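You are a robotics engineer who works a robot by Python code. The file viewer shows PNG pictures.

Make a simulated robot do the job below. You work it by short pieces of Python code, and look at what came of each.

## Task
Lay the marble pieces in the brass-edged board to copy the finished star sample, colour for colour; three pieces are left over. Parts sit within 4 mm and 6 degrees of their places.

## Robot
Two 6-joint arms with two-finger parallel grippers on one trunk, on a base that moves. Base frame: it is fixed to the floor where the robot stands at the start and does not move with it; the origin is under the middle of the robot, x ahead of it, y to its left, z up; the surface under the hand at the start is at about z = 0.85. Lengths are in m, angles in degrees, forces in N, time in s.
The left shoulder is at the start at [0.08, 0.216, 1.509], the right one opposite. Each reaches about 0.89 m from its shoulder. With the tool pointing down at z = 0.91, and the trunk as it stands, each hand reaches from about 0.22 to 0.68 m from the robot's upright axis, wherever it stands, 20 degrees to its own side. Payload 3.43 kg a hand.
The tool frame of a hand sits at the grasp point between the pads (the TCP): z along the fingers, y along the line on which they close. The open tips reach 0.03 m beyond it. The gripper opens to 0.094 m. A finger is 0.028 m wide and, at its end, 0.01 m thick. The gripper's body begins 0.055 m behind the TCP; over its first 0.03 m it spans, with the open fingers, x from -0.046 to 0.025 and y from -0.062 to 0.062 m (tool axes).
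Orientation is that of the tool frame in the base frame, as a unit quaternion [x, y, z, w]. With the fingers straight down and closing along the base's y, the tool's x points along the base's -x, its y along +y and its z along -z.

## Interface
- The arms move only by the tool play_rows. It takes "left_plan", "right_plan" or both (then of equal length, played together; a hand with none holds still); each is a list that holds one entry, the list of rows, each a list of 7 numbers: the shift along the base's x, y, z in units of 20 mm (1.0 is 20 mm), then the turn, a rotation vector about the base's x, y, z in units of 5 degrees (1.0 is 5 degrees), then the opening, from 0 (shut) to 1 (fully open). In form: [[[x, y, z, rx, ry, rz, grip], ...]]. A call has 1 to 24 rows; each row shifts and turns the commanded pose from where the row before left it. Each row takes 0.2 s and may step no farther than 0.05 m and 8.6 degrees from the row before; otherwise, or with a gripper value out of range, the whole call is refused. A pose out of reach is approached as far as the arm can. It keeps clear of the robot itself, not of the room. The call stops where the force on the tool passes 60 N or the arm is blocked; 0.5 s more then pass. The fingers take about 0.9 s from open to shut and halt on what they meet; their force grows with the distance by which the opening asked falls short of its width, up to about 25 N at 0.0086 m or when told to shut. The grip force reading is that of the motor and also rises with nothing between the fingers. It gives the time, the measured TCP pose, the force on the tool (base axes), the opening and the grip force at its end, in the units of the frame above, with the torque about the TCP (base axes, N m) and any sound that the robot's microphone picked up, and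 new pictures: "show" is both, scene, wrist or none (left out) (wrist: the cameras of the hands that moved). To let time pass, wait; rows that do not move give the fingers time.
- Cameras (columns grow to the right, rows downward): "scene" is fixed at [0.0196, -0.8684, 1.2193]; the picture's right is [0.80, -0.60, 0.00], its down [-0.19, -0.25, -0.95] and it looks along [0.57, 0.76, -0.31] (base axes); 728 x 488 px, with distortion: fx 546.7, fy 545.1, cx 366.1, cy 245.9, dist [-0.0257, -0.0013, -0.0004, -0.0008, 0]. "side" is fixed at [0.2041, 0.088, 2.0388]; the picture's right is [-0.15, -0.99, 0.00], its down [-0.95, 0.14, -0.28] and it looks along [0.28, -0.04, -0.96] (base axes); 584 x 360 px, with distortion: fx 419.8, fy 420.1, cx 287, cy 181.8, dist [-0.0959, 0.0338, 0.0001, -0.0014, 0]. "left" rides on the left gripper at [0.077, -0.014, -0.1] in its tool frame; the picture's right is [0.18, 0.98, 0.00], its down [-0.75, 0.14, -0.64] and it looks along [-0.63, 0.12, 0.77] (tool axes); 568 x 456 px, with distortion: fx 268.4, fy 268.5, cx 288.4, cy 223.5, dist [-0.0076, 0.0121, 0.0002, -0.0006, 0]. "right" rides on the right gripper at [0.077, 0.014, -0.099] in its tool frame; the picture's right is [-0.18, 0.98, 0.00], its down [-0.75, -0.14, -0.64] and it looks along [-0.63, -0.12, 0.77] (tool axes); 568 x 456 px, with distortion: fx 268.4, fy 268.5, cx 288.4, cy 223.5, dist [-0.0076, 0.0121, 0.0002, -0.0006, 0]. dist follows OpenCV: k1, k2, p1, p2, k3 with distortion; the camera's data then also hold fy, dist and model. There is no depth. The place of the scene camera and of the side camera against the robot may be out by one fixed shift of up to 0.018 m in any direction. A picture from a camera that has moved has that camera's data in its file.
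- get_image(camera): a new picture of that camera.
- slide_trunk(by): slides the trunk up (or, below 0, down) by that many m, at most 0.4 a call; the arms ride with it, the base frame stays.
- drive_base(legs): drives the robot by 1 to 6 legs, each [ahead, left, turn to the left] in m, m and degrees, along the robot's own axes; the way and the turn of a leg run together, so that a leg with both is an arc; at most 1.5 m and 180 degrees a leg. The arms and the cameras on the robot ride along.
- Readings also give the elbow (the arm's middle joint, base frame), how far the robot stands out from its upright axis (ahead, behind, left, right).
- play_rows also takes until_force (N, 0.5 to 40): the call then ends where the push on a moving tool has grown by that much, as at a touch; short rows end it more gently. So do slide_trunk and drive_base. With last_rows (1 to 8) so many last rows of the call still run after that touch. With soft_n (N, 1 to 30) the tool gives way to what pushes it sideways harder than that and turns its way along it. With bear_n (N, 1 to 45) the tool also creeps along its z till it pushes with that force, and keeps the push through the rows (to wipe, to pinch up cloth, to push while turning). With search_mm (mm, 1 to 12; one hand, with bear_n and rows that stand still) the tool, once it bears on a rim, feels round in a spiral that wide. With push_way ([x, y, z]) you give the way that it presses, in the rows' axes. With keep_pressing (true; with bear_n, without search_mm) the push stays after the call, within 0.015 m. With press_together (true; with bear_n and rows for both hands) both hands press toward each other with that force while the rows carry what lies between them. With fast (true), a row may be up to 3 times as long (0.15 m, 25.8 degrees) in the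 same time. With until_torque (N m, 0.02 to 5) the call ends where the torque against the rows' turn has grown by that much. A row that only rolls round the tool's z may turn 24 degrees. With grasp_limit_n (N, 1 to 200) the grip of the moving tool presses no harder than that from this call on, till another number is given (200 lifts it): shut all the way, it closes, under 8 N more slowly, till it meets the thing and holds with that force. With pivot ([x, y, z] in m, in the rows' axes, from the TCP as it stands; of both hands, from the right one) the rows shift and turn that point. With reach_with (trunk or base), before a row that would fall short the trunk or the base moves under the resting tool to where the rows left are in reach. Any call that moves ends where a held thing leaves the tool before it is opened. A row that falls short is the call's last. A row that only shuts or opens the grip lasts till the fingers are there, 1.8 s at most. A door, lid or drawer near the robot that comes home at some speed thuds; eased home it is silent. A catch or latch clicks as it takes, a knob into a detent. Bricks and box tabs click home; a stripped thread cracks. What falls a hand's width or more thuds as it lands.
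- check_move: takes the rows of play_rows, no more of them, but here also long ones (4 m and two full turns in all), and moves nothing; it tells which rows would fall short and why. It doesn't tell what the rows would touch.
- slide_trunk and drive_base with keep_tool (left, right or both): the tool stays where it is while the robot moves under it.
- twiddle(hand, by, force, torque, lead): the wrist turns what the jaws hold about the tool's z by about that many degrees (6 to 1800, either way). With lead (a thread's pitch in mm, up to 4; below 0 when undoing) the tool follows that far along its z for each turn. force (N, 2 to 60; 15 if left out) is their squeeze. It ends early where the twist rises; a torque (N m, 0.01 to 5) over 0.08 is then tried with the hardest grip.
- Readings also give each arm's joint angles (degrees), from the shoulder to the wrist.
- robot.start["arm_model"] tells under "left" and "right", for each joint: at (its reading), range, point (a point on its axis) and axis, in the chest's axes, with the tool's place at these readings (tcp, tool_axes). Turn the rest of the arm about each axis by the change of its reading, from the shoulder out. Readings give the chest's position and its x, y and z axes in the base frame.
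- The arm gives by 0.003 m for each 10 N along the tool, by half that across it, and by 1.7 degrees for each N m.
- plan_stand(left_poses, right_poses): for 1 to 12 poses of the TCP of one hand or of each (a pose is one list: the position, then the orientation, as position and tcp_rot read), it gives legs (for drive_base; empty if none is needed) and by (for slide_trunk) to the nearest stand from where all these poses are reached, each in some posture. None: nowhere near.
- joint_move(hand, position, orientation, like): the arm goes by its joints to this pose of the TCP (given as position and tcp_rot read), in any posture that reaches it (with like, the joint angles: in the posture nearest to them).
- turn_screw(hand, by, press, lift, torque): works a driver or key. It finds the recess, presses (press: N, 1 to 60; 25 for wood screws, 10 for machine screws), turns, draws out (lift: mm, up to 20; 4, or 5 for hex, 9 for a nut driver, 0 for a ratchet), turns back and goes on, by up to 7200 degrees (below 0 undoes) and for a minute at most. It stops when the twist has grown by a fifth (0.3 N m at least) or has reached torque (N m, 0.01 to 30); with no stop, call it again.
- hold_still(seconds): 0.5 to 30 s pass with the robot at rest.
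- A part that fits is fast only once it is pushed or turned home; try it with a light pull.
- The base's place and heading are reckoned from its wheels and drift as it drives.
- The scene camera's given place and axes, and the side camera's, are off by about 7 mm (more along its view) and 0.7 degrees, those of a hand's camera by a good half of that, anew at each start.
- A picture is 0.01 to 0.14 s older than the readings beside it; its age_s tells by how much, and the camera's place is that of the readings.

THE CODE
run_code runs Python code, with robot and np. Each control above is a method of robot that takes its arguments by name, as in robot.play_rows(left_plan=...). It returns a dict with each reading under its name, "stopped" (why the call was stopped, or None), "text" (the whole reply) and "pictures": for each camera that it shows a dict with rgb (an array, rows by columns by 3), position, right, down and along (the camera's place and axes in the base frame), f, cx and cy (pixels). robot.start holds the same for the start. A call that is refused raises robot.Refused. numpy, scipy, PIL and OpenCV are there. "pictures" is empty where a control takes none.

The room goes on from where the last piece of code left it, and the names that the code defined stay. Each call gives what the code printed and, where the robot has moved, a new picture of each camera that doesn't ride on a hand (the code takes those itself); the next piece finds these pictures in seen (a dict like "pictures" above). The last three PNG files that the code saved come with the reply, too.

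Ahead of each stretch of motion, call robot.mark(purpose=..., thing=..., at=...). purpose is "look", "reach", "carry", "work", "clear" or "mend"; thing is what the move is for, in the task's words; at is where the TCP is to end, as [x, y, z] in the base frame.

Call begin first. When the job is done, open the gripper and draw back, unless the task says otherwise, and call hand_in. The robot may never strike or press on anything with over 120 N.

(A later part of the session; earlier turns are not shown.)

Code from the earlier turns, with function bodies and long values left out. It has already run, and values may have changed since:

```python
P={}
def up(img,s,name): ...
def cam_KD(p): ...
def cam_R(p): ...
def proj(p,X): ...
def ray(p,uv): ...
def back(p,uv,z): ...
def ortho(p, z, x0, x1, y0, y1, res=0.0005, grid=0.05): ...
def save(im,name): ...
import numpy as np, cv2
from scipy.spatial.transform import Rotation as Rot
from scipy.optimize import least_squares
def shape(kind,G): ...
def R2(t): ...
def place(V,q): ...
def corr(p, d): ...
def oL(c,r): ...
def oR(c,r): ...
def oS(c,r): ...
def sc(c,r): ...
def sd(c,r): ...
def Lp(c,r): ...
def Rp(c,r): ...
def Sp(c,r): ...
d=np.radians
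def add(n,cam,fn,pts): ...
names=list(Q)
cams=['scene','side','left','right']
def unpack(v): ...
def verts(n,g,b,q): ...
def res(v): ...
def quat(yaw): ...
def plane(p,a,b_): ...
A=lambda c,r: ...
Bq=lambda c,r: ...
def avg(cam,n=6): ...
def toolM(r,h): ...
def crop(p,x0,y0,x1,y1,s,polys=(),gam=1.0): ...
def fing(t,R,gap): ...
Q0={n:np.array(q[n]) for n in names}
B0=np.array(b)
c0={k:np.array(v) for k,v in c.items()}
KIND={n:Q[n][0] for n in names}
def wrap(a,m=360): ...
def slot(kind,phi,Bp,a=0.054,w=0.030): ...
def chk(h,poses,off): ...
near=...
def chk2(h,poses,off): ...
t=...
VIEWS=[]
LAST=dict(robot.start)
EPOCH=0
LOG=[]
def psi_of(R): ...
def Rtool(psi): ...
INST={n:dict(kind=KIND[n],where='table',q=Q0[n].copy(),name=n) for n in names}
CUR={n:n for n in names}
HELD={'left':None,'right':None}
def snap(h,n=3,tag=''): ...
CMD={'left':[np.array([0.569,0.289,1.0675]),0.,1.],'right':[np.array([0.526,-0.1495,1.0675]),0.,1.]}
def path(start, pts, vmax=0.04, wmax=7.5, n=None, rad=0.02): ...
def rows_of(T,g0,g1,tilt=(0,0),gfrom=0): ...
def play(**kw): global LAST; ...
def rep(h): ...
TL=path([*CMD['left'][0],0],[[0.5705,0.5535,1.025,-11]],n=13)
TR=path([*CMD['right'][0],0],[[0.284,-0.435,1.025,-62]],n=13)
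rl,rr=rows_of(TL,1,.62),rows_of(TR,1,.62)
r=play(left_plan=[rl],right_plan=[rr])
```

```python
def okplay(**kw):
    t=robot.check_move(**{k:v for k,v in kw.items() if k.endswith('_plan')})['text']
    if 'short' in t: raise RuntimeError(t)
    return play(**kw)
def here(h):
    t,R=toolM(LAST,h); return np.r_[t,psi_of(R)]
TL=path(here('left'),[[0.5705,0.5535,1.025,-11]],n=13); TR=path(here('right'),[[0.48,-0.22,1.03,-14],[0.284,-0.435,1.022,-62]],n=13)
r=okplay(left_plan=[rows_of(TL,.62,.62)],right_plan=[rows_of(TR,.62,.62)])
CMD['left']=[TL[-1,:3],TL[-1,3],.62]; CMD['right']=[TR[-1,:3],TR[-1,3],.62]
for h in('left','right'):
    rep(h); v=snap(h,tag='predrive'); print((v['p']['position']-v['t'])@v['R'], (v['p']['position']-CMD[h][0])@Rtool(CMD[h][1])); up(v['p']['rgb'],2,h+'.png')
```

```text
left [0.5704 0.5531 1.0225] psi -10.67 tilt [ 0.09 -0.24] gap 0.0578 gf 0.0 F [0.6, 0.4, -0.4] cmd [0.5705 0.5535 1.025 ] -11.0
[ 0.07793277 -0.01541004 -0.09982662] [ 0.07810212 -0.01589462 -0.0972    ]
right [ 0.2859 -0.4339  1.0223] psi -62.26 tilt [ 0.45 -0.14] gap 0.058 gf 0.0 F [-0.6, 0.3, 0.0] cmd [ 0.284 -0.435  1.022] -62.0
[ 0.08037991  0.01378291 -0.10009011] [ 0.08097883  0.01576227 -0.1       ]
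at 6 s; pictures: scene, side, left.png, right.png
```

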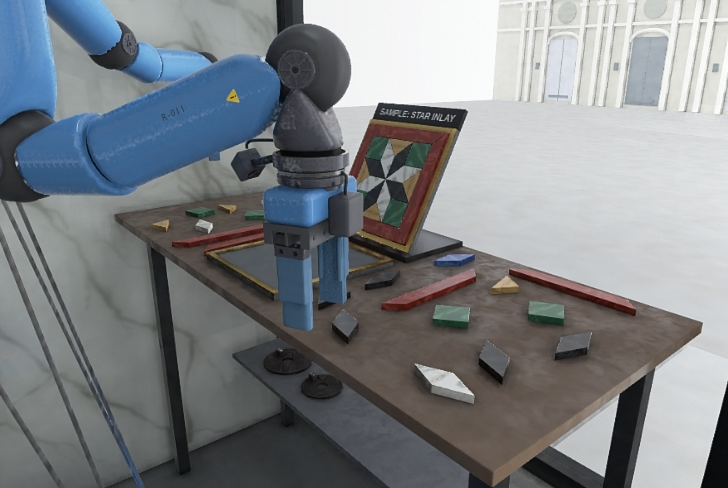

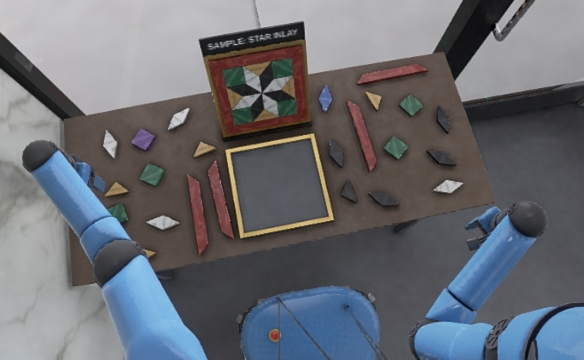

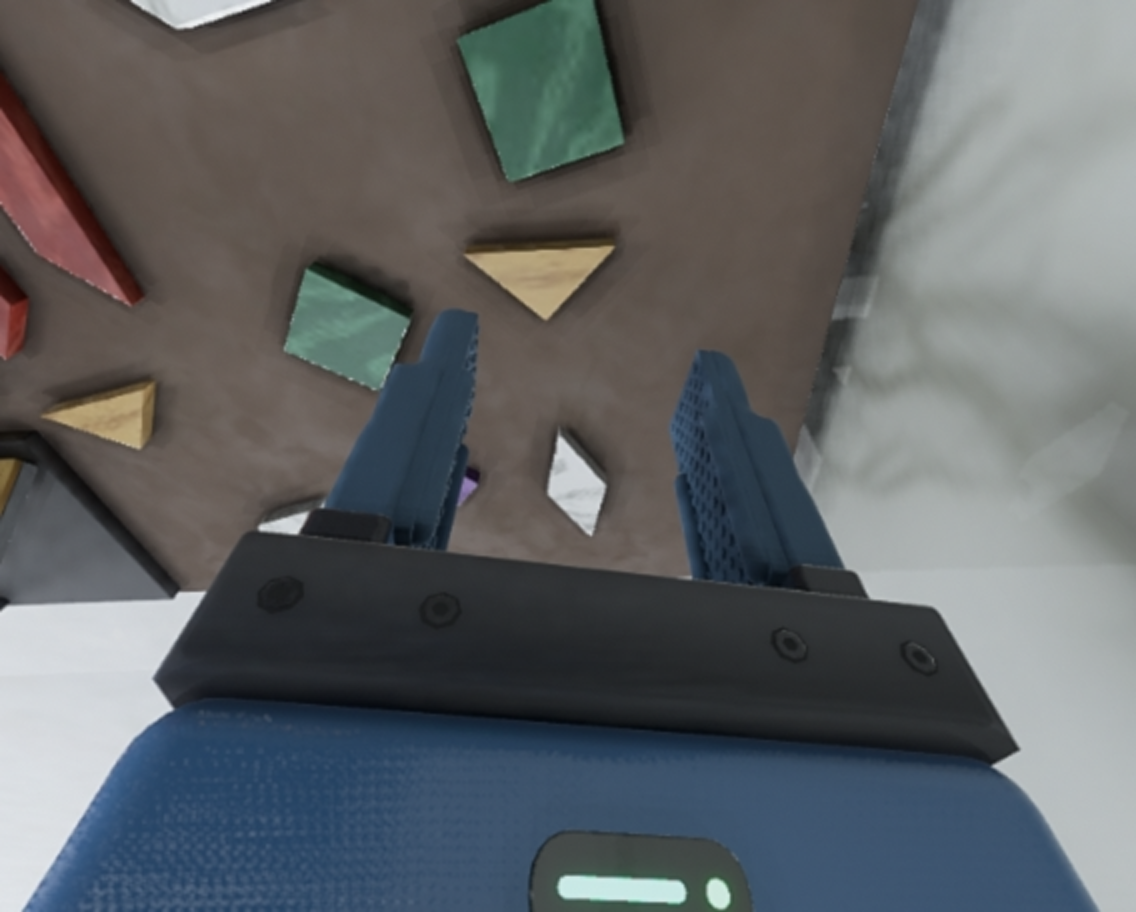

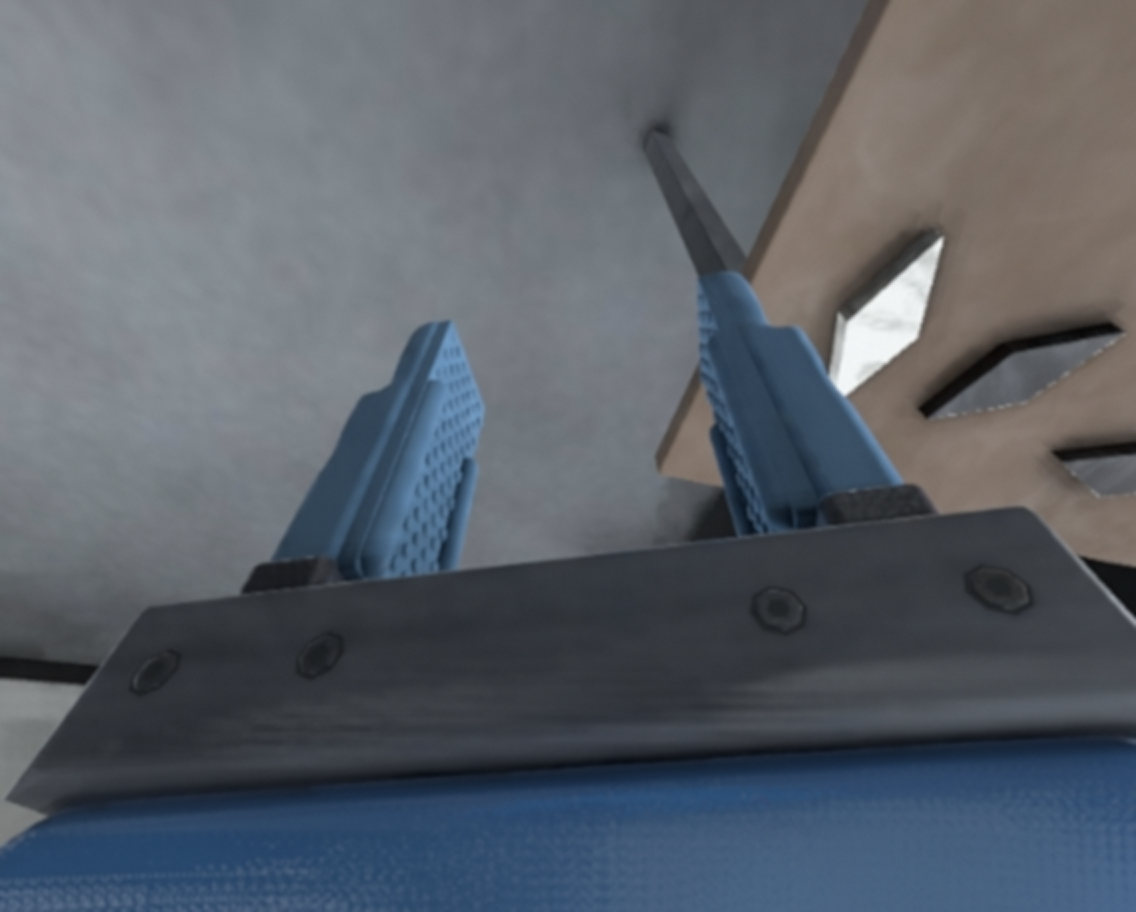

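```python
P1={k:avg(k,8) for k in('scene','side')}
r=robot.get_image(camera='right'); print(r['text'],r['taken'],r['pictures']['right']['position'])
r=robot.get_image(camera='right'); print(r['pictures']['right']['position'],VIEWS[-1]['p']['position'])
robot.mark(purpose='reach',thing='white marble diamond',at=[0.7405,0.5435,0.94])
r=robot.drive_base(legs=[[0.17,-0.01,0]]); LAST=r; print(r['text']); EPOCH=1
if not r['stopped']:
    for h in('left','right'): snap(h,tag='driven')
    r=robot.slide_trunk(by=-0.085); LAST=r; print(r['text'])
    for h in('left','right'):
        rep(h); v=snap(h,tag='hover'); print((v['p']['position']-v['t'])@v['R']); up(v['p']['rgb'],2,h+'.png')
```

```text
taken  [ 0.2599 -0.3561  1.122 ]
[ 0.2599 -0.3561  1.122 ] [ 0.2599 -0.3561  1.122 ]
t: 7.9
left_position: [0.7411, 0.5415, 1.0259]
left_tcp_rot: [0.095, 0.995, -0.001, 0.001]
left_force: [-1.3, -0.3, -0.1]
left_ft_torque: [-0.01, 0.01, -0.04]
left_finger_gap: 0.0578
left_gripper_force: 0.0
left_joint angles: [34.7, 44.1, 0.0, 44.5, 0.1, -88.7, -45.4]
left_elbow: [0.4776, 0.3638, 1.2747]
right_position: [0.4528, -0.4447, 1.0242]
right_tcp_rot: [0.518, 0.855, 0.001, 0.004]
right_force: [-0.5, -0.2, 0.7]
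right_ft_torque: [-0.03, -0.02, -0.01]
right_finger_gap: 0.058
right_gripper_force: 0.1
right_joint angles: [46.7, -7.4, 0.0, 119.3, 0.1, -111.6, 15.6]
right_elbow: [0.2445, -0.223, 1.1444]
trunk travel left (down, up): [-0.84, 0.0]
robot x, y, heading: [0.1678, -0.0106, -0.1]
stands out: [0.622, 0.341, 0.607, 0.487]
chest position: [0.1676, -0.0111, 1.5076]
chest axes: [[1.0, -0.0027, 0.0011], [0.0027, 1.0, -0.0001], [-0.0011, 0.0001, 1.0]]
t: 9.5
left_position: [0.7402, 0.5424, 0.9399]
left_tcp_rot: [0.095, 0.995, -0.002, 0.0]
left_force: [0.7, -0.3, -0.6]
left_ft_torque: [0.02, 0.03, -0.02]
left_finger_gap: 0.0578
left_gripper_force: 0.1
left_joint angles: [34.7, 44.2, 0.0, 44.1, 0.1, -88.3, -45.4]
left_elbow: [0.4818, 0.364, 1.1948]
right_position: [0.4548, -0.4458, 0.9396]
right_tcp_rot: [0.518, 0.855, 0.0, 0.003]
right_force: [-0.5, -0.6, 0.8]
right_ft_torque: [0.04, 0.03, 0.0]
right_finger_gap: 0.058
right_gripper_force: 0.1
right_joint angles: [46.8, -7.4, 0.0, 119.0, 0.1, -111.2, 15.5]
right_elbow: [0.2422, -0.2172, 1.0593]
trunk travel left (down, up): [-0.755, 0.085]
robot x, y, heading: [0.168, -0.0106, -0.1]
stands out: [0.623, 0.34, 0.608, 0.487]
chest position: [0.171, -0.0109, 1.4254]
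chest axes: [[1.0, -0.0028, -0.0003], [0.0028, 1.0, 0.0], [0.0003, 0.0, 1.0]]
left [0.7402 0.5424 0.9399] psi -10.91 tilt [-0.02 -0.23] gap 0.0578 gf 0.1 F [0.7, -0.3, -0.6] cmd [0.5705 0.5535 1.025 ] -11.0
[ 0.07633799 -0.01521261 -0.09846922]
right [ 0.4548 -0.4458  0.9396] psi -62.42 tilt [ 0.29 -0.18] gap 0.058 gf 0.1 F [-0.5, -0.6, 0.8] cmd [ 0.284 -0.435  1.022] -62.0
[ 0.07940353  0.01384733 -0.09946633]
at 9 s; pictures: scene, side, left.png, right.png
```

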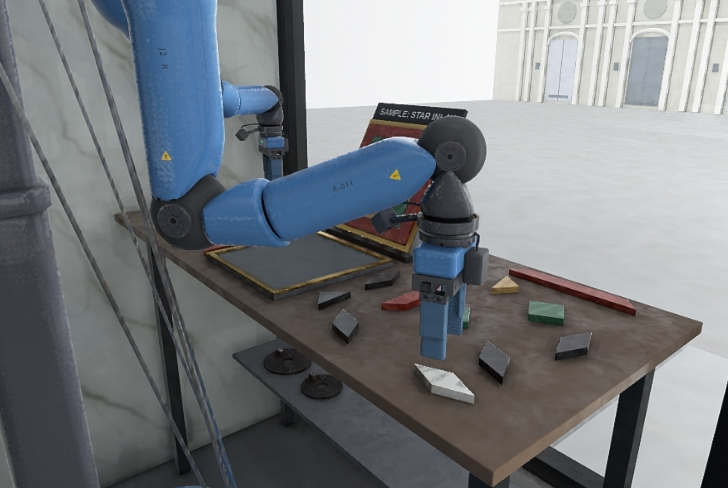

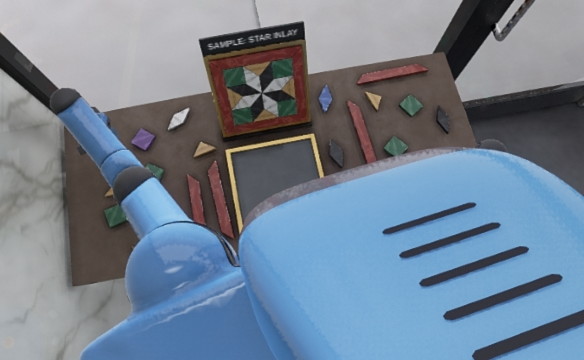

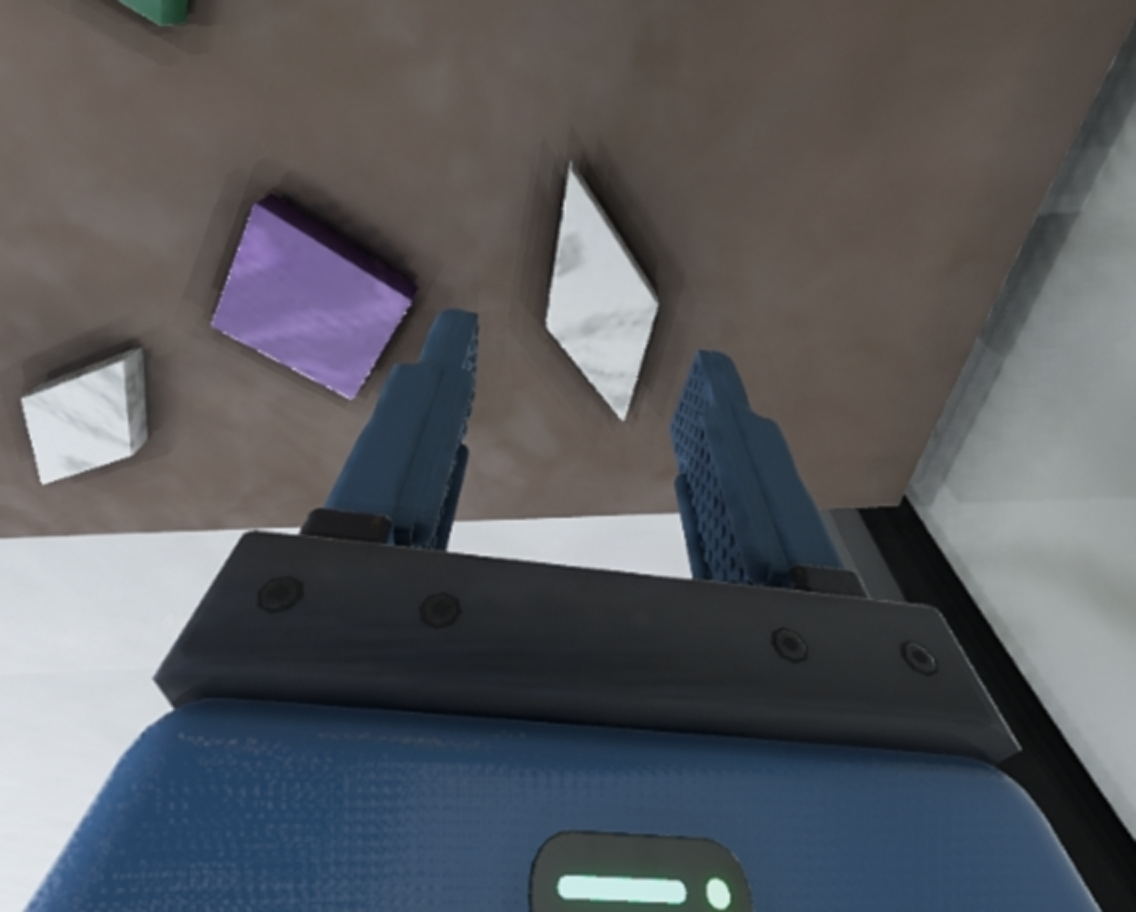

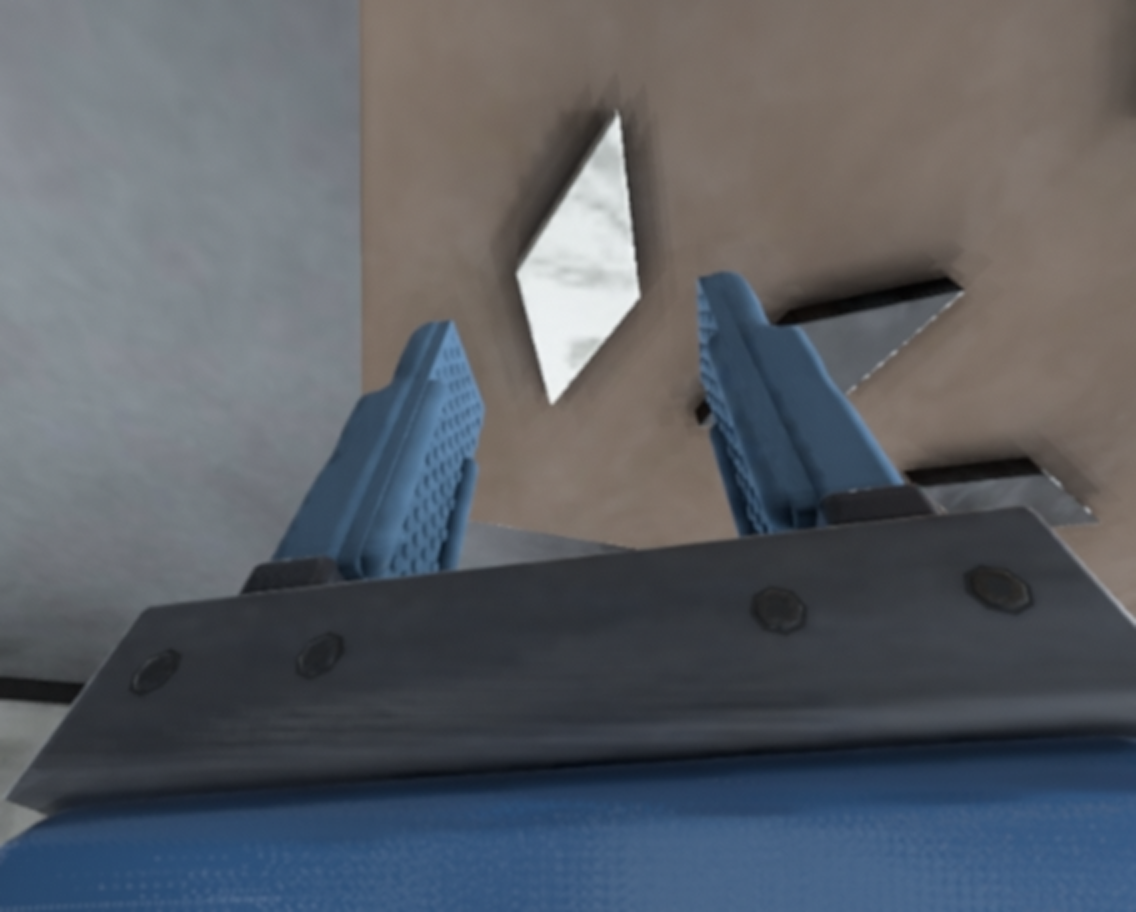

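```python
src2=r'''
BRIGHT={'W':5,'T':4,'G':2,'R':3,'K':0,'X':1}
def mount_nom(h):
    vs=[v for v in VIEWS if v['cam']==h]
    Rm=Rot.from_matrix([v['R'].T@corr(v['p'],np.zeros(6))['R'].T for v in vs]).mean().as_matrix()
    tm=np.mean([(v['p']['position']-v['t'])@v['R'] for v in vs],0); return tm,Rm
def corr(p,d):
    if 'R' in p: R=p['R']
    else:
        u,_,vt=np.linalg.svd(cam_R(p)); R=u@vt
    q={k:p[k] for k in('f','fy','cx','cy','dist','rgb')}; q['position']=np.asarray(p['position'])+np.asarray(d[:3])@R
    Rn=cv2.Rodrigues(np.asarray(d[3:6],float))[0].T@R
    q['right'],q['down'],q['along']=Rn; q['R']=Rn
    return q
def vcam(v,X):
    p=v.get('p0') or v.setdefault('p0',corr(v['p'],np.zeros(6)))
    q=corr(p,X['cam_'+v['cam']]+X['v%d'%v['id']])
    if v['epoch']==0:
        e=X['e0']; Rz=cv2.Rodrigues(np.array([0,0,e[2]]))[0]; o=np.array([.5,0,0])
        q['position']=Rz@(q['position']-o)+o+[e[0],e[1],0]; q['R']=q['R']@Rz.T; q['right'],q['down'],q['along']=q['R']
    return q
def vtool(v,X,pc=None):
    # true tool pose from the true camera
    pc=pc or vcam(v,X); tm,Rm=MOUNT[v['cam']]
    R=pc['R'].T@Rm.T; return pc['position']-R@tm,R
GK=['aD','aS','hT','LR','wR','th','zt','zb','Bi','Bo','zr']
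def Gd(X): return dict(zip(GK,X['G']))
def prism(i,X,v=None,pc=None):
    g=Gd(X)
    if i in('I','O'):
        V=place(shape(i,g),X['B']); return np.c_[V,np.full(4,g['zr'])],None
    I=INST[i]; q=X[i]; V=shape(I['kind'],g)
    if I['where']=='hand':
        t,R=vtool(v,X,pc); Rf=R@np.diag([-1.,1,-1])   # frame with z up, x ahead
        Rp=cv2.Rodrigues(np.array([q[4],q[5],0.]))[0]@cv2.Rodrigues(np.array([0,0,q[2]]))[0]
        top=np.c_[V,np.zeros(len(V))]@Rp.T+[q[0],q[1],q[3]]; bot=top-Rp[:,2]*g['th']
        return top@Rf.T+t,bot@Rf.T+t
    z=g['zt'] if I['where']=='table' else g['zb']
    V=place(V,q); return np.c_[V,np.full(len(V),z)],np.c_[V,np.full(len(V),z-g['th'])]
BODY={'left':[(122,262),(470,300),(515,372),(568,440),(568,456),(0,456),(70,335)],'right':[(72,299),(517,250),(568,300),(568,456),(0,456),(0,395)]}
def hull_fill(m,pc,pts):
    uv=proj(pc,pts)
    if np.abs(uv).max()<5000: cv2.fillConvexPoly(m,cv2.convexHull(np.round(uv).astype(np.int32)),1)
def box(x0,x1,y0,y1,z0,z1): return np.array([[x,y,z] for x in(x0,x1) for y in(y0,y1) for z in(z0,z1)])
def masks(v,X,pc):
    m=np.zeros(v['p']['rgb'].shape[:2],np.uint8); h=v['cam']
    if h in BODY:
        cv2.fillPoly(m,[np.array(BODY[h],np.int32)],1); t,R=vtool(v,X,pc); g=v['gap']/2
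        for s in(1,-1):
            for b in (box(-.013,.013,s*g,s*(g+.0095),.03,0.),box(-.0145,.0145,s*g,s*(g+.016),.014,-.05),box(-.015,.015,s*g,s*(g+.02),-.036,-.055)): hull_fill(m,pc,b@R.T+t)
    m=cv2.dilate(m,np.ones((7,7),np.uint8)); m2=m.copy()
    if v.get('held'):
        a,b=prism(v['held'],X,v,pc); mm=np.zeros_like(m); hull_fill(mm,pc,np.r_[a,b]); m2|=cv2.dilate(mm,np.ones((9,9),np.uint8))
    return m,m2
def inside(V,p,mg):
    E=np.roll(V,-1,0)-V; N=np.c_[E[:,1],-E[:,0]]; N/=np.linalg.norm(N,axis=1,keepdims=True)
    return (((p[:,None,:]-V[None])*N[None]).sum(-1)<mg).all(1)
def detect(v,X,rng,only=None):
    pc=vcam(v,X); m,m2=masks(v,X,pc); H,W=m.shape
    img=v.get('f') if v.get('f') is not None else v.setdefault('f',v['p']['rgb'].astype(np.float32))
    obs=[]; ss=np.arange(-rng-1,rng+1.01,.25)
    ids=list(v['vis'])+['I','O']+([v['held']] if v.get('held') else [])
    onb=[i for i in v['vis'] if INST[i]['where']=='board']; PB={i:prism(i,X)[0][:,:2] for i in onb}
    for i in ids:
        if only is not None and i not in only: continue
        top,bot=prism(i,X,v,pc); n=len(top); rec=[]
        wh='rim' if i in('I','O') else INST[i]['where']
        mk=m if wh=='hand' else m2
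        for k in range(n):
            a,b=top[k],top[(k+1)%n]; e=b-a; Lm=np.linalg.norm(e); out=np.array([e[1],-e[0],0])/Lm
            facing=(pc['position']-a)@out>0
            for lev in(0,1):
                if lev and not(facing and wh in('table','hand')): continue
                off=(bot[k]-top[k]) if lev else 0
                u=np.linspace(0,1,max(8,int(Lm/.0015)))[1:-1]; u=u[(u*Lm>.004)&((1-u)*Lm>.004)]
                Xs=a+u[:,None]*e+off; uv=proj(pc,Xs); ok=(uv[:,0]>6)&(uv[:,0]<W-7)&(uv[:,1]>6)&(uv[:,1]<H-7)
                if ok.sum()<4: continue
                u,Xs,uv=u[ok],Xs[ok],uv[ok]
                tg=proj(pc,Xs+e/Lm*1e-3)-uv; sc_=np.linalg.norm(tg,axis=1); tg/=sc_[:,None]; nr=np.c_[tg[:,1],-tg[:,0]]
                nr*=np.sign(((proj(pc,Xs+out*1e-3)-uv)*nr).sum(1))[:,None]
                ok=mk[uv[:,1].round().astype(int),uv[:,0].round().astype(int)]==0
                lo=np.full(len(u),-rng,float); hi=np.full(len(u),rng,float)
                if facing and bot is not None:
                    wd=np.abs(((proj(pc,a+u[:,None]*e+(bot[k]-top[k]))-proj(pc,a+u[:,None]*e))*nr).sum(1))
                    if wh!='board' or True: ok&=(wd>3.2)|((wd<.5)&(lev==0))
                    if lev: lo=np.maximum(lo,-wd/2)
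                    else: hi=np.where(wd>.5,np.minimum(hi,wd/2),hi)
                if wh=='board':
                    for j in onb:
                        if j!=i and BRIGHT[j[0]]>=BRIGHT[i[0]]: ok&=~inside(PB[j],(Xs+out*.003)[:,:2],.001)
                    if i[0]=='R' and Lm>.22: ok[:]=False
                if wh=='rim':
                    dv=pc['position']-Xs; Y=Xs+dv/dv[:,2:]*(Gd(X)['zb']-Gd(X)['zr'])
                    for j in onb: ok&=~inside(PB[j],Y[:,:2],.003)&~inside(PB[j],Xs[:,:2],.004 if i=='I' else 0)
                if ok.sum()<4: continue
                u,uv,nr,tg,lo,hi,sc_=[z[ok] for z in(u,uv,nr,tg,lo,hi,sc_)]
                pr=0
                for dt in(-1,0,1):
                    S=(uv+tg*dt)[:,None,:]+ss[None,:,None]*nr[:,None,:]
                    pr=pr+cv2.remap(img,S[...,0].astype(np.float32),S[...,1].astype(np.float32),cv2.INTER_CUBIC)/3
                gr=np.linalg.norm(pr[:,4:]-pr[:,:-4],axis=2); s2=ss[2:-2]
                pk=np.zeros_like(gr,bool); pk[:,1:-1]=(gr[:,1:-1]>=gr[:,:-2])&(gr[:,1:-1]>gr[:,2:])
                w=gr*pk*np.exp(-.5*(s2/(rng*.9))**2)*((s2>=lo[:,None])&(s2<=hi[:,None]))
                j=np.clip(w.argmax(1),2,len(s2)-3); ii=np.arange(len(u)); g0,g1,g2=gr[ii,j-2],gr[ii,j],gr[ii,j+2]
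                sp=s2[j]+np.clip(.5*(g0-g2)/np.minimum(g0-2*g1+g2,-1e-6),-1,1)*.5
                ok=(w.max(1)>0)&(g1>7)
                if ok.sum()<max(4,.5*len(u)): continue
                pxl=ok.sum()*1.5*sc_.mean()
                wt=np.sqrt(min(3,pxl/15)/ok.sum())*min(1,np.median(g1[ok])/20)*(.5 if lev else 1)
                rec.append((k,lev,u[ok],(uv+sp[:,None]*nr)[ok],nr[ok],wt))
        if rec:
            obs.append(dict(v=v,i=i,k=np.concatenate([np.full(len(r[2]),r[0]) for r in rec]),lev=np.concatenate([np.full(len(r[2]),r[1]) for r in rec]),
              u=np.concatenate([r[2] for r in rec]),uv=np.concatenate([r[3] for r in rec]),n=np.concatenate([r[4] for r in rec]),w=np.concatenate([np.full(len(r[2]),r[5]) for r in rec])))
    return obs
def ores(o,X,pc=None):
    pc=pc or vcam(o['v'],X); top,bot=prism(o['i'],X,o['v'],pc); k=o['k']; k2=(k+1)%len(top)
    Xs=top[k]+o['u'][:,None]*(top[k2]-top[k])
    if bot is not None: Xs=Xs+o['lev'][:,None]*(bot[0]-top[0])
    return ((proj(pc,Xs)-o['uv'])*o['n']).sum(1)
def solve(obs,X,free,PR,it=3,cs=.4,sig=.2):
    ix={}; n=0
    for k in free: ix[k]=np.arange(n,n+len(X[k])); n+=len(X[k])
    for _ in range(it):
        A=np.zeros((n,n)); b=np.zeros(n); cache={}
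        for o in obs:
            v=o['v']; ck=['cam_'+v['cam'],'v%d'%v['id']]+(['e0'] if v['epoch']==0 else [])
            ks=[k for k in ck+['G','B' if o['i'] in('I','O') else o['i']] if k in ix]
            if not ks: continue
            pc=cache.get(v['id']) or cache.setdefault(v['id'],vcam(v,X)); r=ores(o,X,pc); J=[]
            for k in ks:
                for j in range(len(X[k])):
                    X[k][j]+=1e-5
                    p2=pc
                    if k in ck: p2=cache.get((v['id'],k,j)) or cache.setdefault((v['id'],k,j),vcam(v,X))
                    J.append((ores(o,X,p2)-r)/1e-5); X[k][j]-=1e-5
            J=np.array(J).T; w=(o['w']/sig)**2/(1+(r/cs)**2); I=np.concatenate([ix[k] for k in ks])
            A[np.ix_(I,I)]+=J.T@(J*w[:,None]); b[I]-=J.T@(w*r)
        for k in free:
            mu,sg=PR[k]; A[ix[k],ix[k]]+=1/np.asarray(sg)**2; b[ix[k]]-=(X[k]-mu)/np.asarray(sg)**2
        dx=np.linalg.solve(A,b)
        for k in free: X[k]=X[k]+dx[ix[k]]
    sd_=np.sqrt(np.diag(np.linalg.inv(A))); return {k:sd_[ix[k]] for k in free}
def overlay(v,X,s=2,obs=None,bx=None,extra=(),gam=.8):
    pc=vcam(v,X); H,W=v['p']['rgb'].shape[:2]; bx=bx or (0,0,W,H); pl=[]
    for i in list(v['vis'])+['I','O']+([v['held']] if v.get('held') else []):
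        top,bot=prism(i,X,v,pc); T=np.concatenate([np.linspace(top[k],top[(k+1)%len(top)],8) for k in range(len(top))]); pl.append((T,(0,255,255) if i!=v.get('held') else (255,0,255)))
    im=np.ascontiguousarray(crop(pc,*bx,s,pl+list(extra),gam=gam))
    for o in obs or []:
        if o['v'] is v:
            for uv,r in zip(o['uv'],ores(o,X,pc)): cv2.circle(im,tuple(np.round((uv-bx[:2]+.5)*s-.5).astype(int).tolist()),1,(0,255,0) if abs(r)<.5 else (255,0,0),-1)
    return im
'''
open('geo2.py','w').write(src2); exec(src2)
for k in('scene','side'):
    VIEWS.append(dict(cam=k,p=P1[k] if k=='side' else P['scene'],epoch=0,tag='fixed',vis=[n for n in names if not(k=='side' and n in('T3','G2','T2'))],held=None))
X={}; PR={}
def addview(v,i):
    v['id']=i; X['v%d'%i]=np.zeros(6); PR['v%d'%i]=(np.zeros(6),np.r_[[.0007]*3,[d(.08)]*3] if v['cam'] in BODY else np.full(6,1e-6))
for i,v in enumerate(VIEWS): addview(v,i)
X['G']=np.array([.0523,.0528,.0366,.243,.0287,.012,.8617,.874,.245,.271,.865]); PR['G']=(X['G'].copy(),np.full(11,.003))
X['B']=B0.copy(); PR['B']=(B0.copy(),[.01,.01,d(2)]); X['e0']=np.zeros(3); PR['e0']=(np.zeros(3),[.005,.005,d(.5)])
for n in names: X[n]=Q0[n].copy(); PR[n]=(Q0[n].copy(),[.01,.01,d(4)])
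for k in cams:
    X['cam_'+k]=c0[k].copy(); PR['cam_'+k]=(np.zeros(6),np.r_[[.012]*3,[d(.6)]*3] if k in('scene','side') else np.r_[[.006]*3,[d(.5)]*3])
# true mount from fingertip corners
def cc(o,s,c,r): return [o[0]+(c+.5)/s-.5,o[1]+(r+.5)/s-.5]
FT={'left':[((1,-1,.094),cc((90,130),4,457,86)),((1,1,.094),cc((90,130),4,1164,201)),((-1,1,.094),cc((90,130),4,1092,355))],
    'right':[((1,-1,.0941),cc((100,110),4,365,226)),((-1,-1,.0941),cc((100,110),4,445,395)),((1,1,.0941),cc((100,110),4,1158,88)),((-1,1,.0941),cc((100,110),4,1146,290))]}
MOUNT={}
def fit_mount():
    for h in('left','right'):
        tm,Rm=mount_nom(h); cr=X['cam_'+h]; Rt=Rm@cv2.Rodrigues(cr[3:])[0]; t0=tm+Rm@cr[:3]
        def rs(z):
            pc=dict(P[h]); pc['position']=z[:3]; pc['right'],pc['down'],pc['along']=Rt.T
            return np.concatenate([proj(pc,[a*z[3],b_*g_/2,.03])-uv for (a,b_,g_),uv in FT[h]])
        s=least_squares(rs,np.r_[t0,.0125]); MOUNT[h]=(s.x[:3],Rt)
        print(h,'nominal',tm.round(4),'by BA',t0.round(4),'by fingers',s.x.round(4),s.fun.round(1))
fit_mount()
for i in(6,7,8,9): print(VIEWS[i]['cam'],VIEWS[i]['tag'],VIEWS[i]['p']['position'],VIEWS[i]['p']['along'])
save(overlay(VIEWS[8],X),'a.png'); save(overlay(VIEWS[9],X),'b.png'); save(overlay(VIEWS[10],X),'c.png')
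```

```text
left nominal [ 0.0772 -0.015  -0.0989] by BA [ 0.0834 -0.0154 -0.0973] by fingers [ 0.0789 -0.0151 -0.0969  0.0136] [ 0.  -0.3 -0.2  0.2  0.2  0.1]
right nominal [ 0.0788  0.0145 -0.0993] by BA [ 0.0684  0.0127 -0.0947] by fingers [ 0.0644  0.0114 -0.0892  0.0131] [ 0.3 -0.3 -0.4  0.2 -0.2  0.2  0.2 -0. ]
left driven [0.6619 0.5421 1.1237] [ 0.6428 -0.0053 -0.766 ]
right driven [ 0.4286 -0.3683  1.1221] [ 0.1909 -0.6177 -0.763 ]
left hover [0.6624 0.5423 1.0384] [ 0.6418 -0.0052 -0.7669]
right hover [ 0.4298 -0.3687  1.0387] [ 0.1913 -0.6166 -0.7637]
at 9 s; pictures: a.png, b.png, c.png
```

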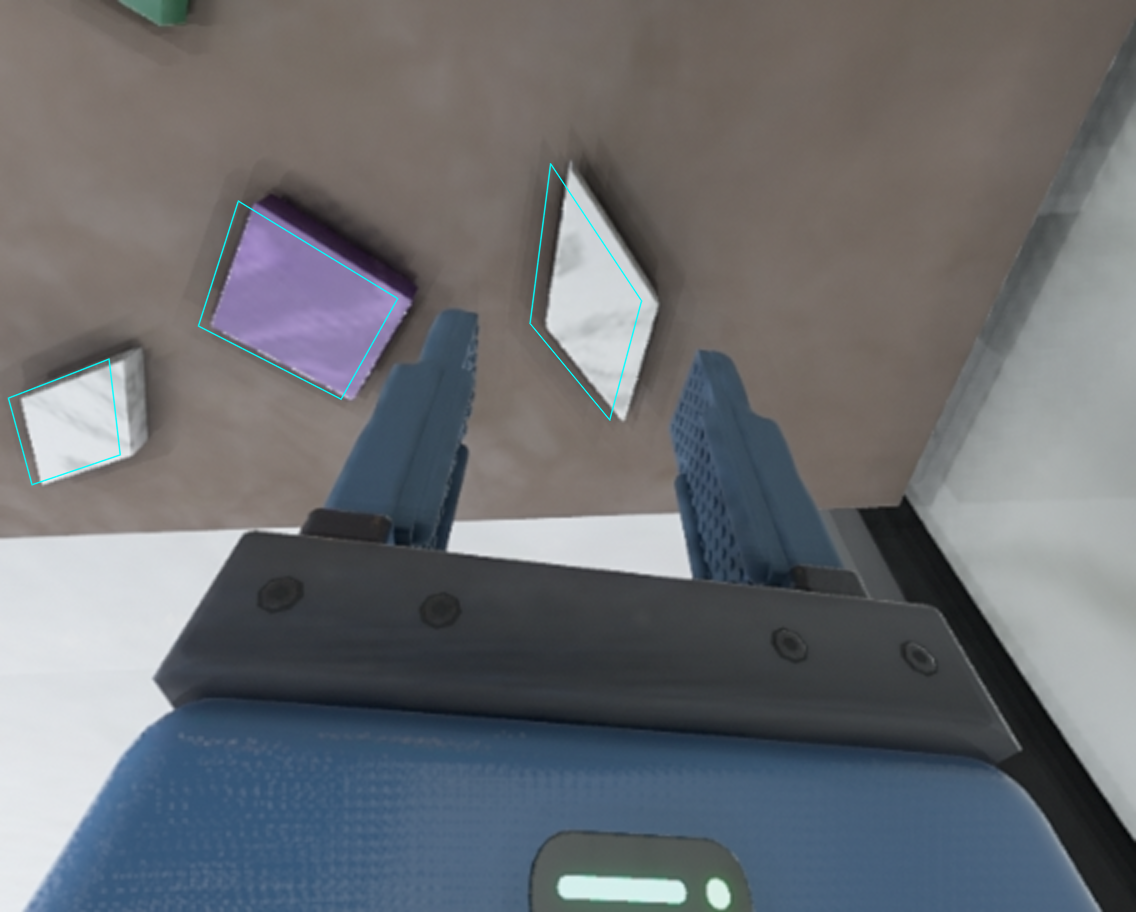

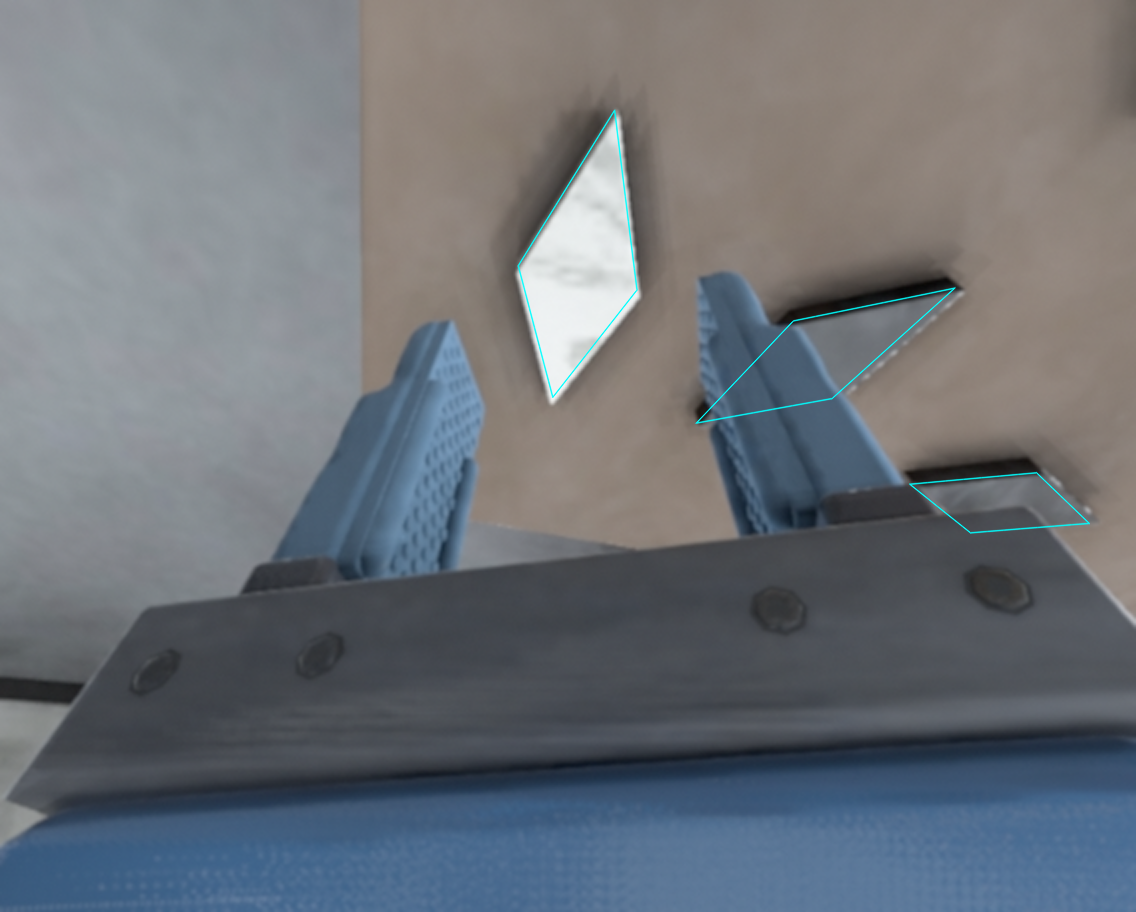

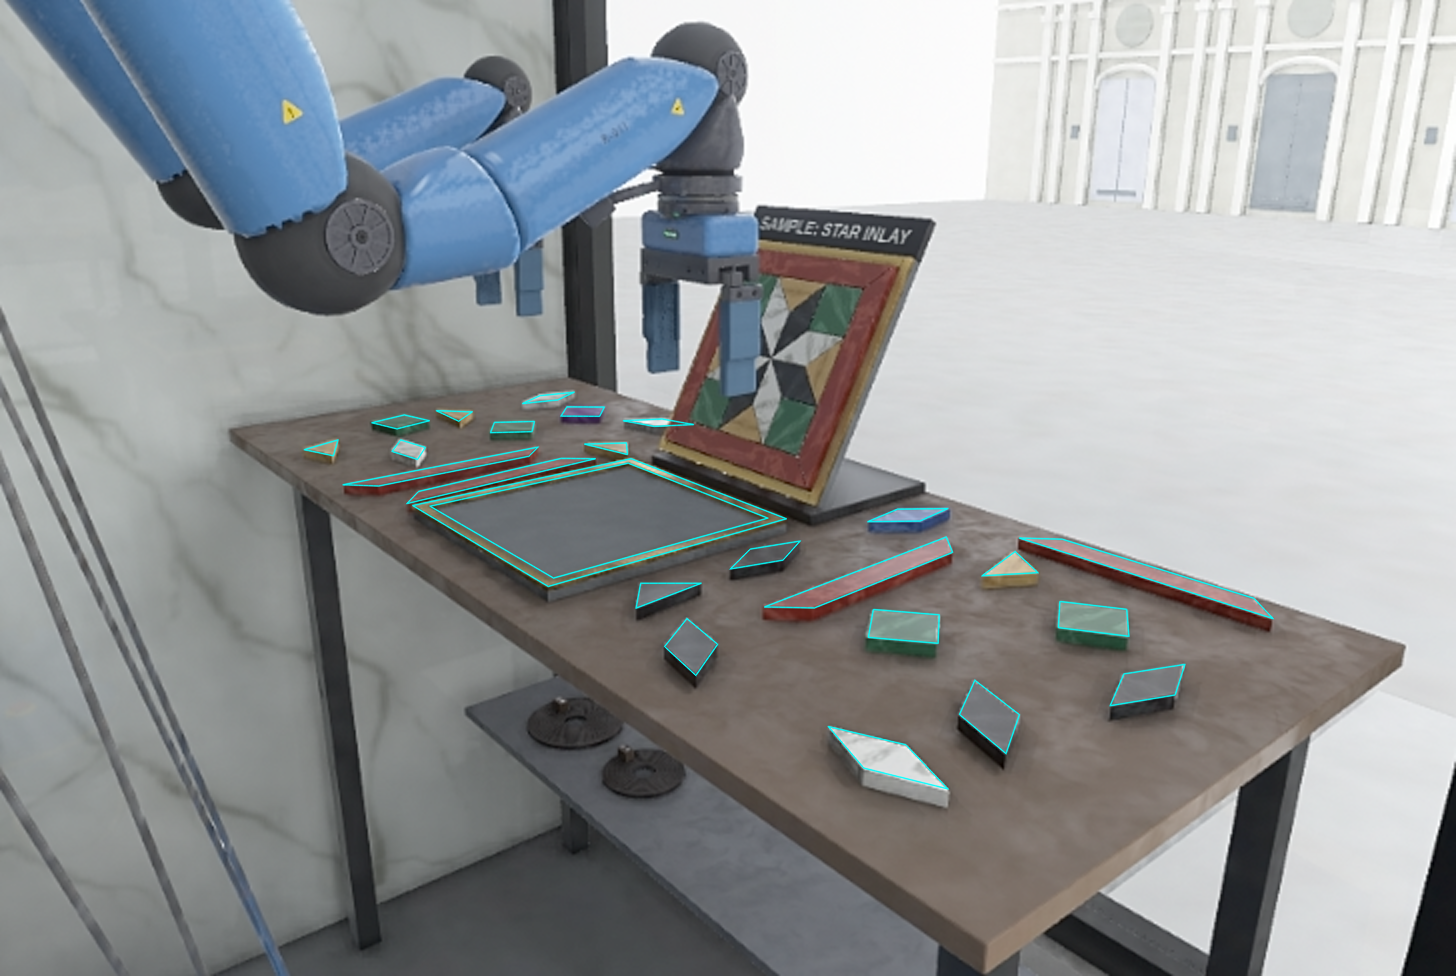

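```python
def finger_prior(sig=.0008):
    for h in('left','right'):
        tm,Rm=mount_nom(h); mu,sg=PR['cam_'+h]; mu=mu.copy(); sg=np.array(sg,float); mu[:3]=Rm.T@(MOUNT[h][0]-tm); sg[:3]=sig; PR['cam_'+h]=(mu,sg)
finger_prior()
def glob(rngs,views=None,fixed=(),cs=None):
    for rg in rngs:
        obs=[]
        for v in (views or VIEWS):
            r_=rg if v['cam'] in BODY else min(rg,1.5)
            if v['epoch']==0 and v['cam'] in BODY: r_=min(rg,4)
            obs+=detect(v,X,r_)
        sd_=solve(obs,X,[k for k in X if k not in fixed],PR,it=3,cs=cs or max(.35,rg/4))
    return obs,sd_
def show_state(obs,sd_,views=True):
    print({k:(round(x*1000,2),round(s*1000,2)) for k,x,s in zip(GK,X['G'].tolist(),sd_['G'].tolist())})
    print('B',X['B'][:2].round(4),np.degrees(X['B'][2]).round(2),'e0',(X['e0'][:2]*1000).round(1),np.degrees(X['e0'][2]).round(2))
    for k in cams: print(k,(X['cam_'+k][:3]*1000).round(1),np.degrees(X['cam_'+k][3:]).round(2),(sd_['cam_'+k][:3]*1000).round(1),np.degrees(sd_['cam_'+k][3:]).round(2))
    if views:
      for v in VIEWS:
        r=[ores(o,X) for o in obs if o['v'] is v]
        if r: r=np.concatenate(r); x=X['v%d'%v['id']]; print(v['id'],v['cam'],v['tag'],len(r),'med %.2f'%np.median(np.abs(r)),(x[:3]*1000).round(1),np.degrees(x[3:]).round(2))
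import time; t0=time.time()
obs,sd_=glob([9,5,3]); fit_mount(); finger_prior(); obs,sd_=glob([2,2]); fit_mount(); show_state(obs,sd_); print(time.time()-t0)
save(overlay(VIEWS[8],X,obs=obs),'a.png'); save(overlay(VIEWS[9],X,obs=obs),'b.png'); save(overlay(VIEWS[3],X,obs=obs),'c.png')
```

```text
left nominal [ 0.0772 -0.015  -0.0989] by BA [ 0.0796 -0.0153 -0.0977] by fingers [ 0.0796 -0.0153 -0.0966  0.0137] [-0.   0.  -0.1 -0.1  0.1  0.1]
right nominal [ 0.0788  0.0145 -0.0993] by BA [ 0.0662  0.0123 -0.0887] by fingers [ 0.0659  0.0117 -0.0883  0.0132] [ 0.1 -0.  -0.1  0.3 -0.2 -0.   0.1 -0.2]
left nominal [ 0.0772 -0.015  -0.0989] by BA [ 0.0803 -0.0155 -0.0972] by fingers [ 0.0795 -0.0153 -0.0966  0.0137] [-0.   0.  -0.1 -0.1  0.1  0.1]
right nominal [ 0.0788  0.0145 -0.0993] by BA [ 0.0672  0.0125 -0.088 ] by fingers [ 0.0659  0.0117 -0.0883  0.0132] [ 0.1 -0.  -0.1  0.3 -0.2 -0.   0.1 -0.2]
{'aD': (53.95, 0.1), 'aS': (54.22, 0.1), 'hT': (37.89, 0.1), 'LR': (246.09, 0.54), 'wR': (29.52, 0.11), 'th': (11.25, 0.09), 'zt': (858.94, 0.67), 'zb': (874.0, 3.0), 'Bi': (248.28, 0.36), 'Bo': (272.54, 0.38), 'zr': (861.76, 0.67)}
B [0.5398 0.0522] 2.5 e0 [-1.  -1.1] -0.06
scene [ 1.4 -8.9  6.4] [ 0.03  0.23 -0.21] [1.5 0.8 1.5] [0.02 0.08 0.03]
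side [  8.9  -2.5 -10.2] [-0.29  0.05  0.04] [2.  3.3 1.5] [0.15 0.09 0.08]
left [ 0.1 -3.5 -0.7] [-0.24 -0.42  0.32] [0.7 0.7 0.6] [0.07 0.07 0.07]
right [ 0.1  1.7 16.2] [ 0.05 -0.12 -0.15] [0.6 0.6 0.6] [0.08 0.08 0.07]
0 left start 1334 med 0.12 [ 0.3 -1.1  0. ] [ 0.04 -0.01  0.03]
1 right start 1298 med 0.16 [-0.8 -0.   0.1] [ 0.06 -0.08  0.02]
2 left predrive 1294 med 0.10 [-0.5  0.3 -0.3] [-0.02  0.07  0.06]
3 right predrive 1150 med 0.14 [ 0.1 -0.2 -0.8] [-0.07 -0.02  0.08]
4 left predrive 830 med 0.10 [ 1.   0.7 -0.2] [-0.01  0.04 -0.08]
5 right predrive 350 med 0.18 [0.9 0.5 0.1] [-0.    0.03 -0.02]
6 left driven 353 med 0.09 [-0.2 -0.2 -0.4] [ 0.02 -0.05 -0.01]
7 right driven 429 med 0.12 [-0.1 -0.4 -0.3] [ 0.    0.05 -0.03]
8 left hover 368 med 0.11 [-0.6  0.1  0.1] [-0.03 -0.05  0.01]
9 right hover 193 med 0.10 [ 0.3 -0.9  0.4] [ 0.01  0.01 -0.06]
10 scene fixed 5969 med 0.16 [ 0. -0.  0.] [ 0.  0. -0.]
11 side fixed 3274 med 0.11 [ 0. -0. -0.] [-0.  0.  0.]
26.849987983703613
at 9 s; pictures: a.png, b.png, c.png
```

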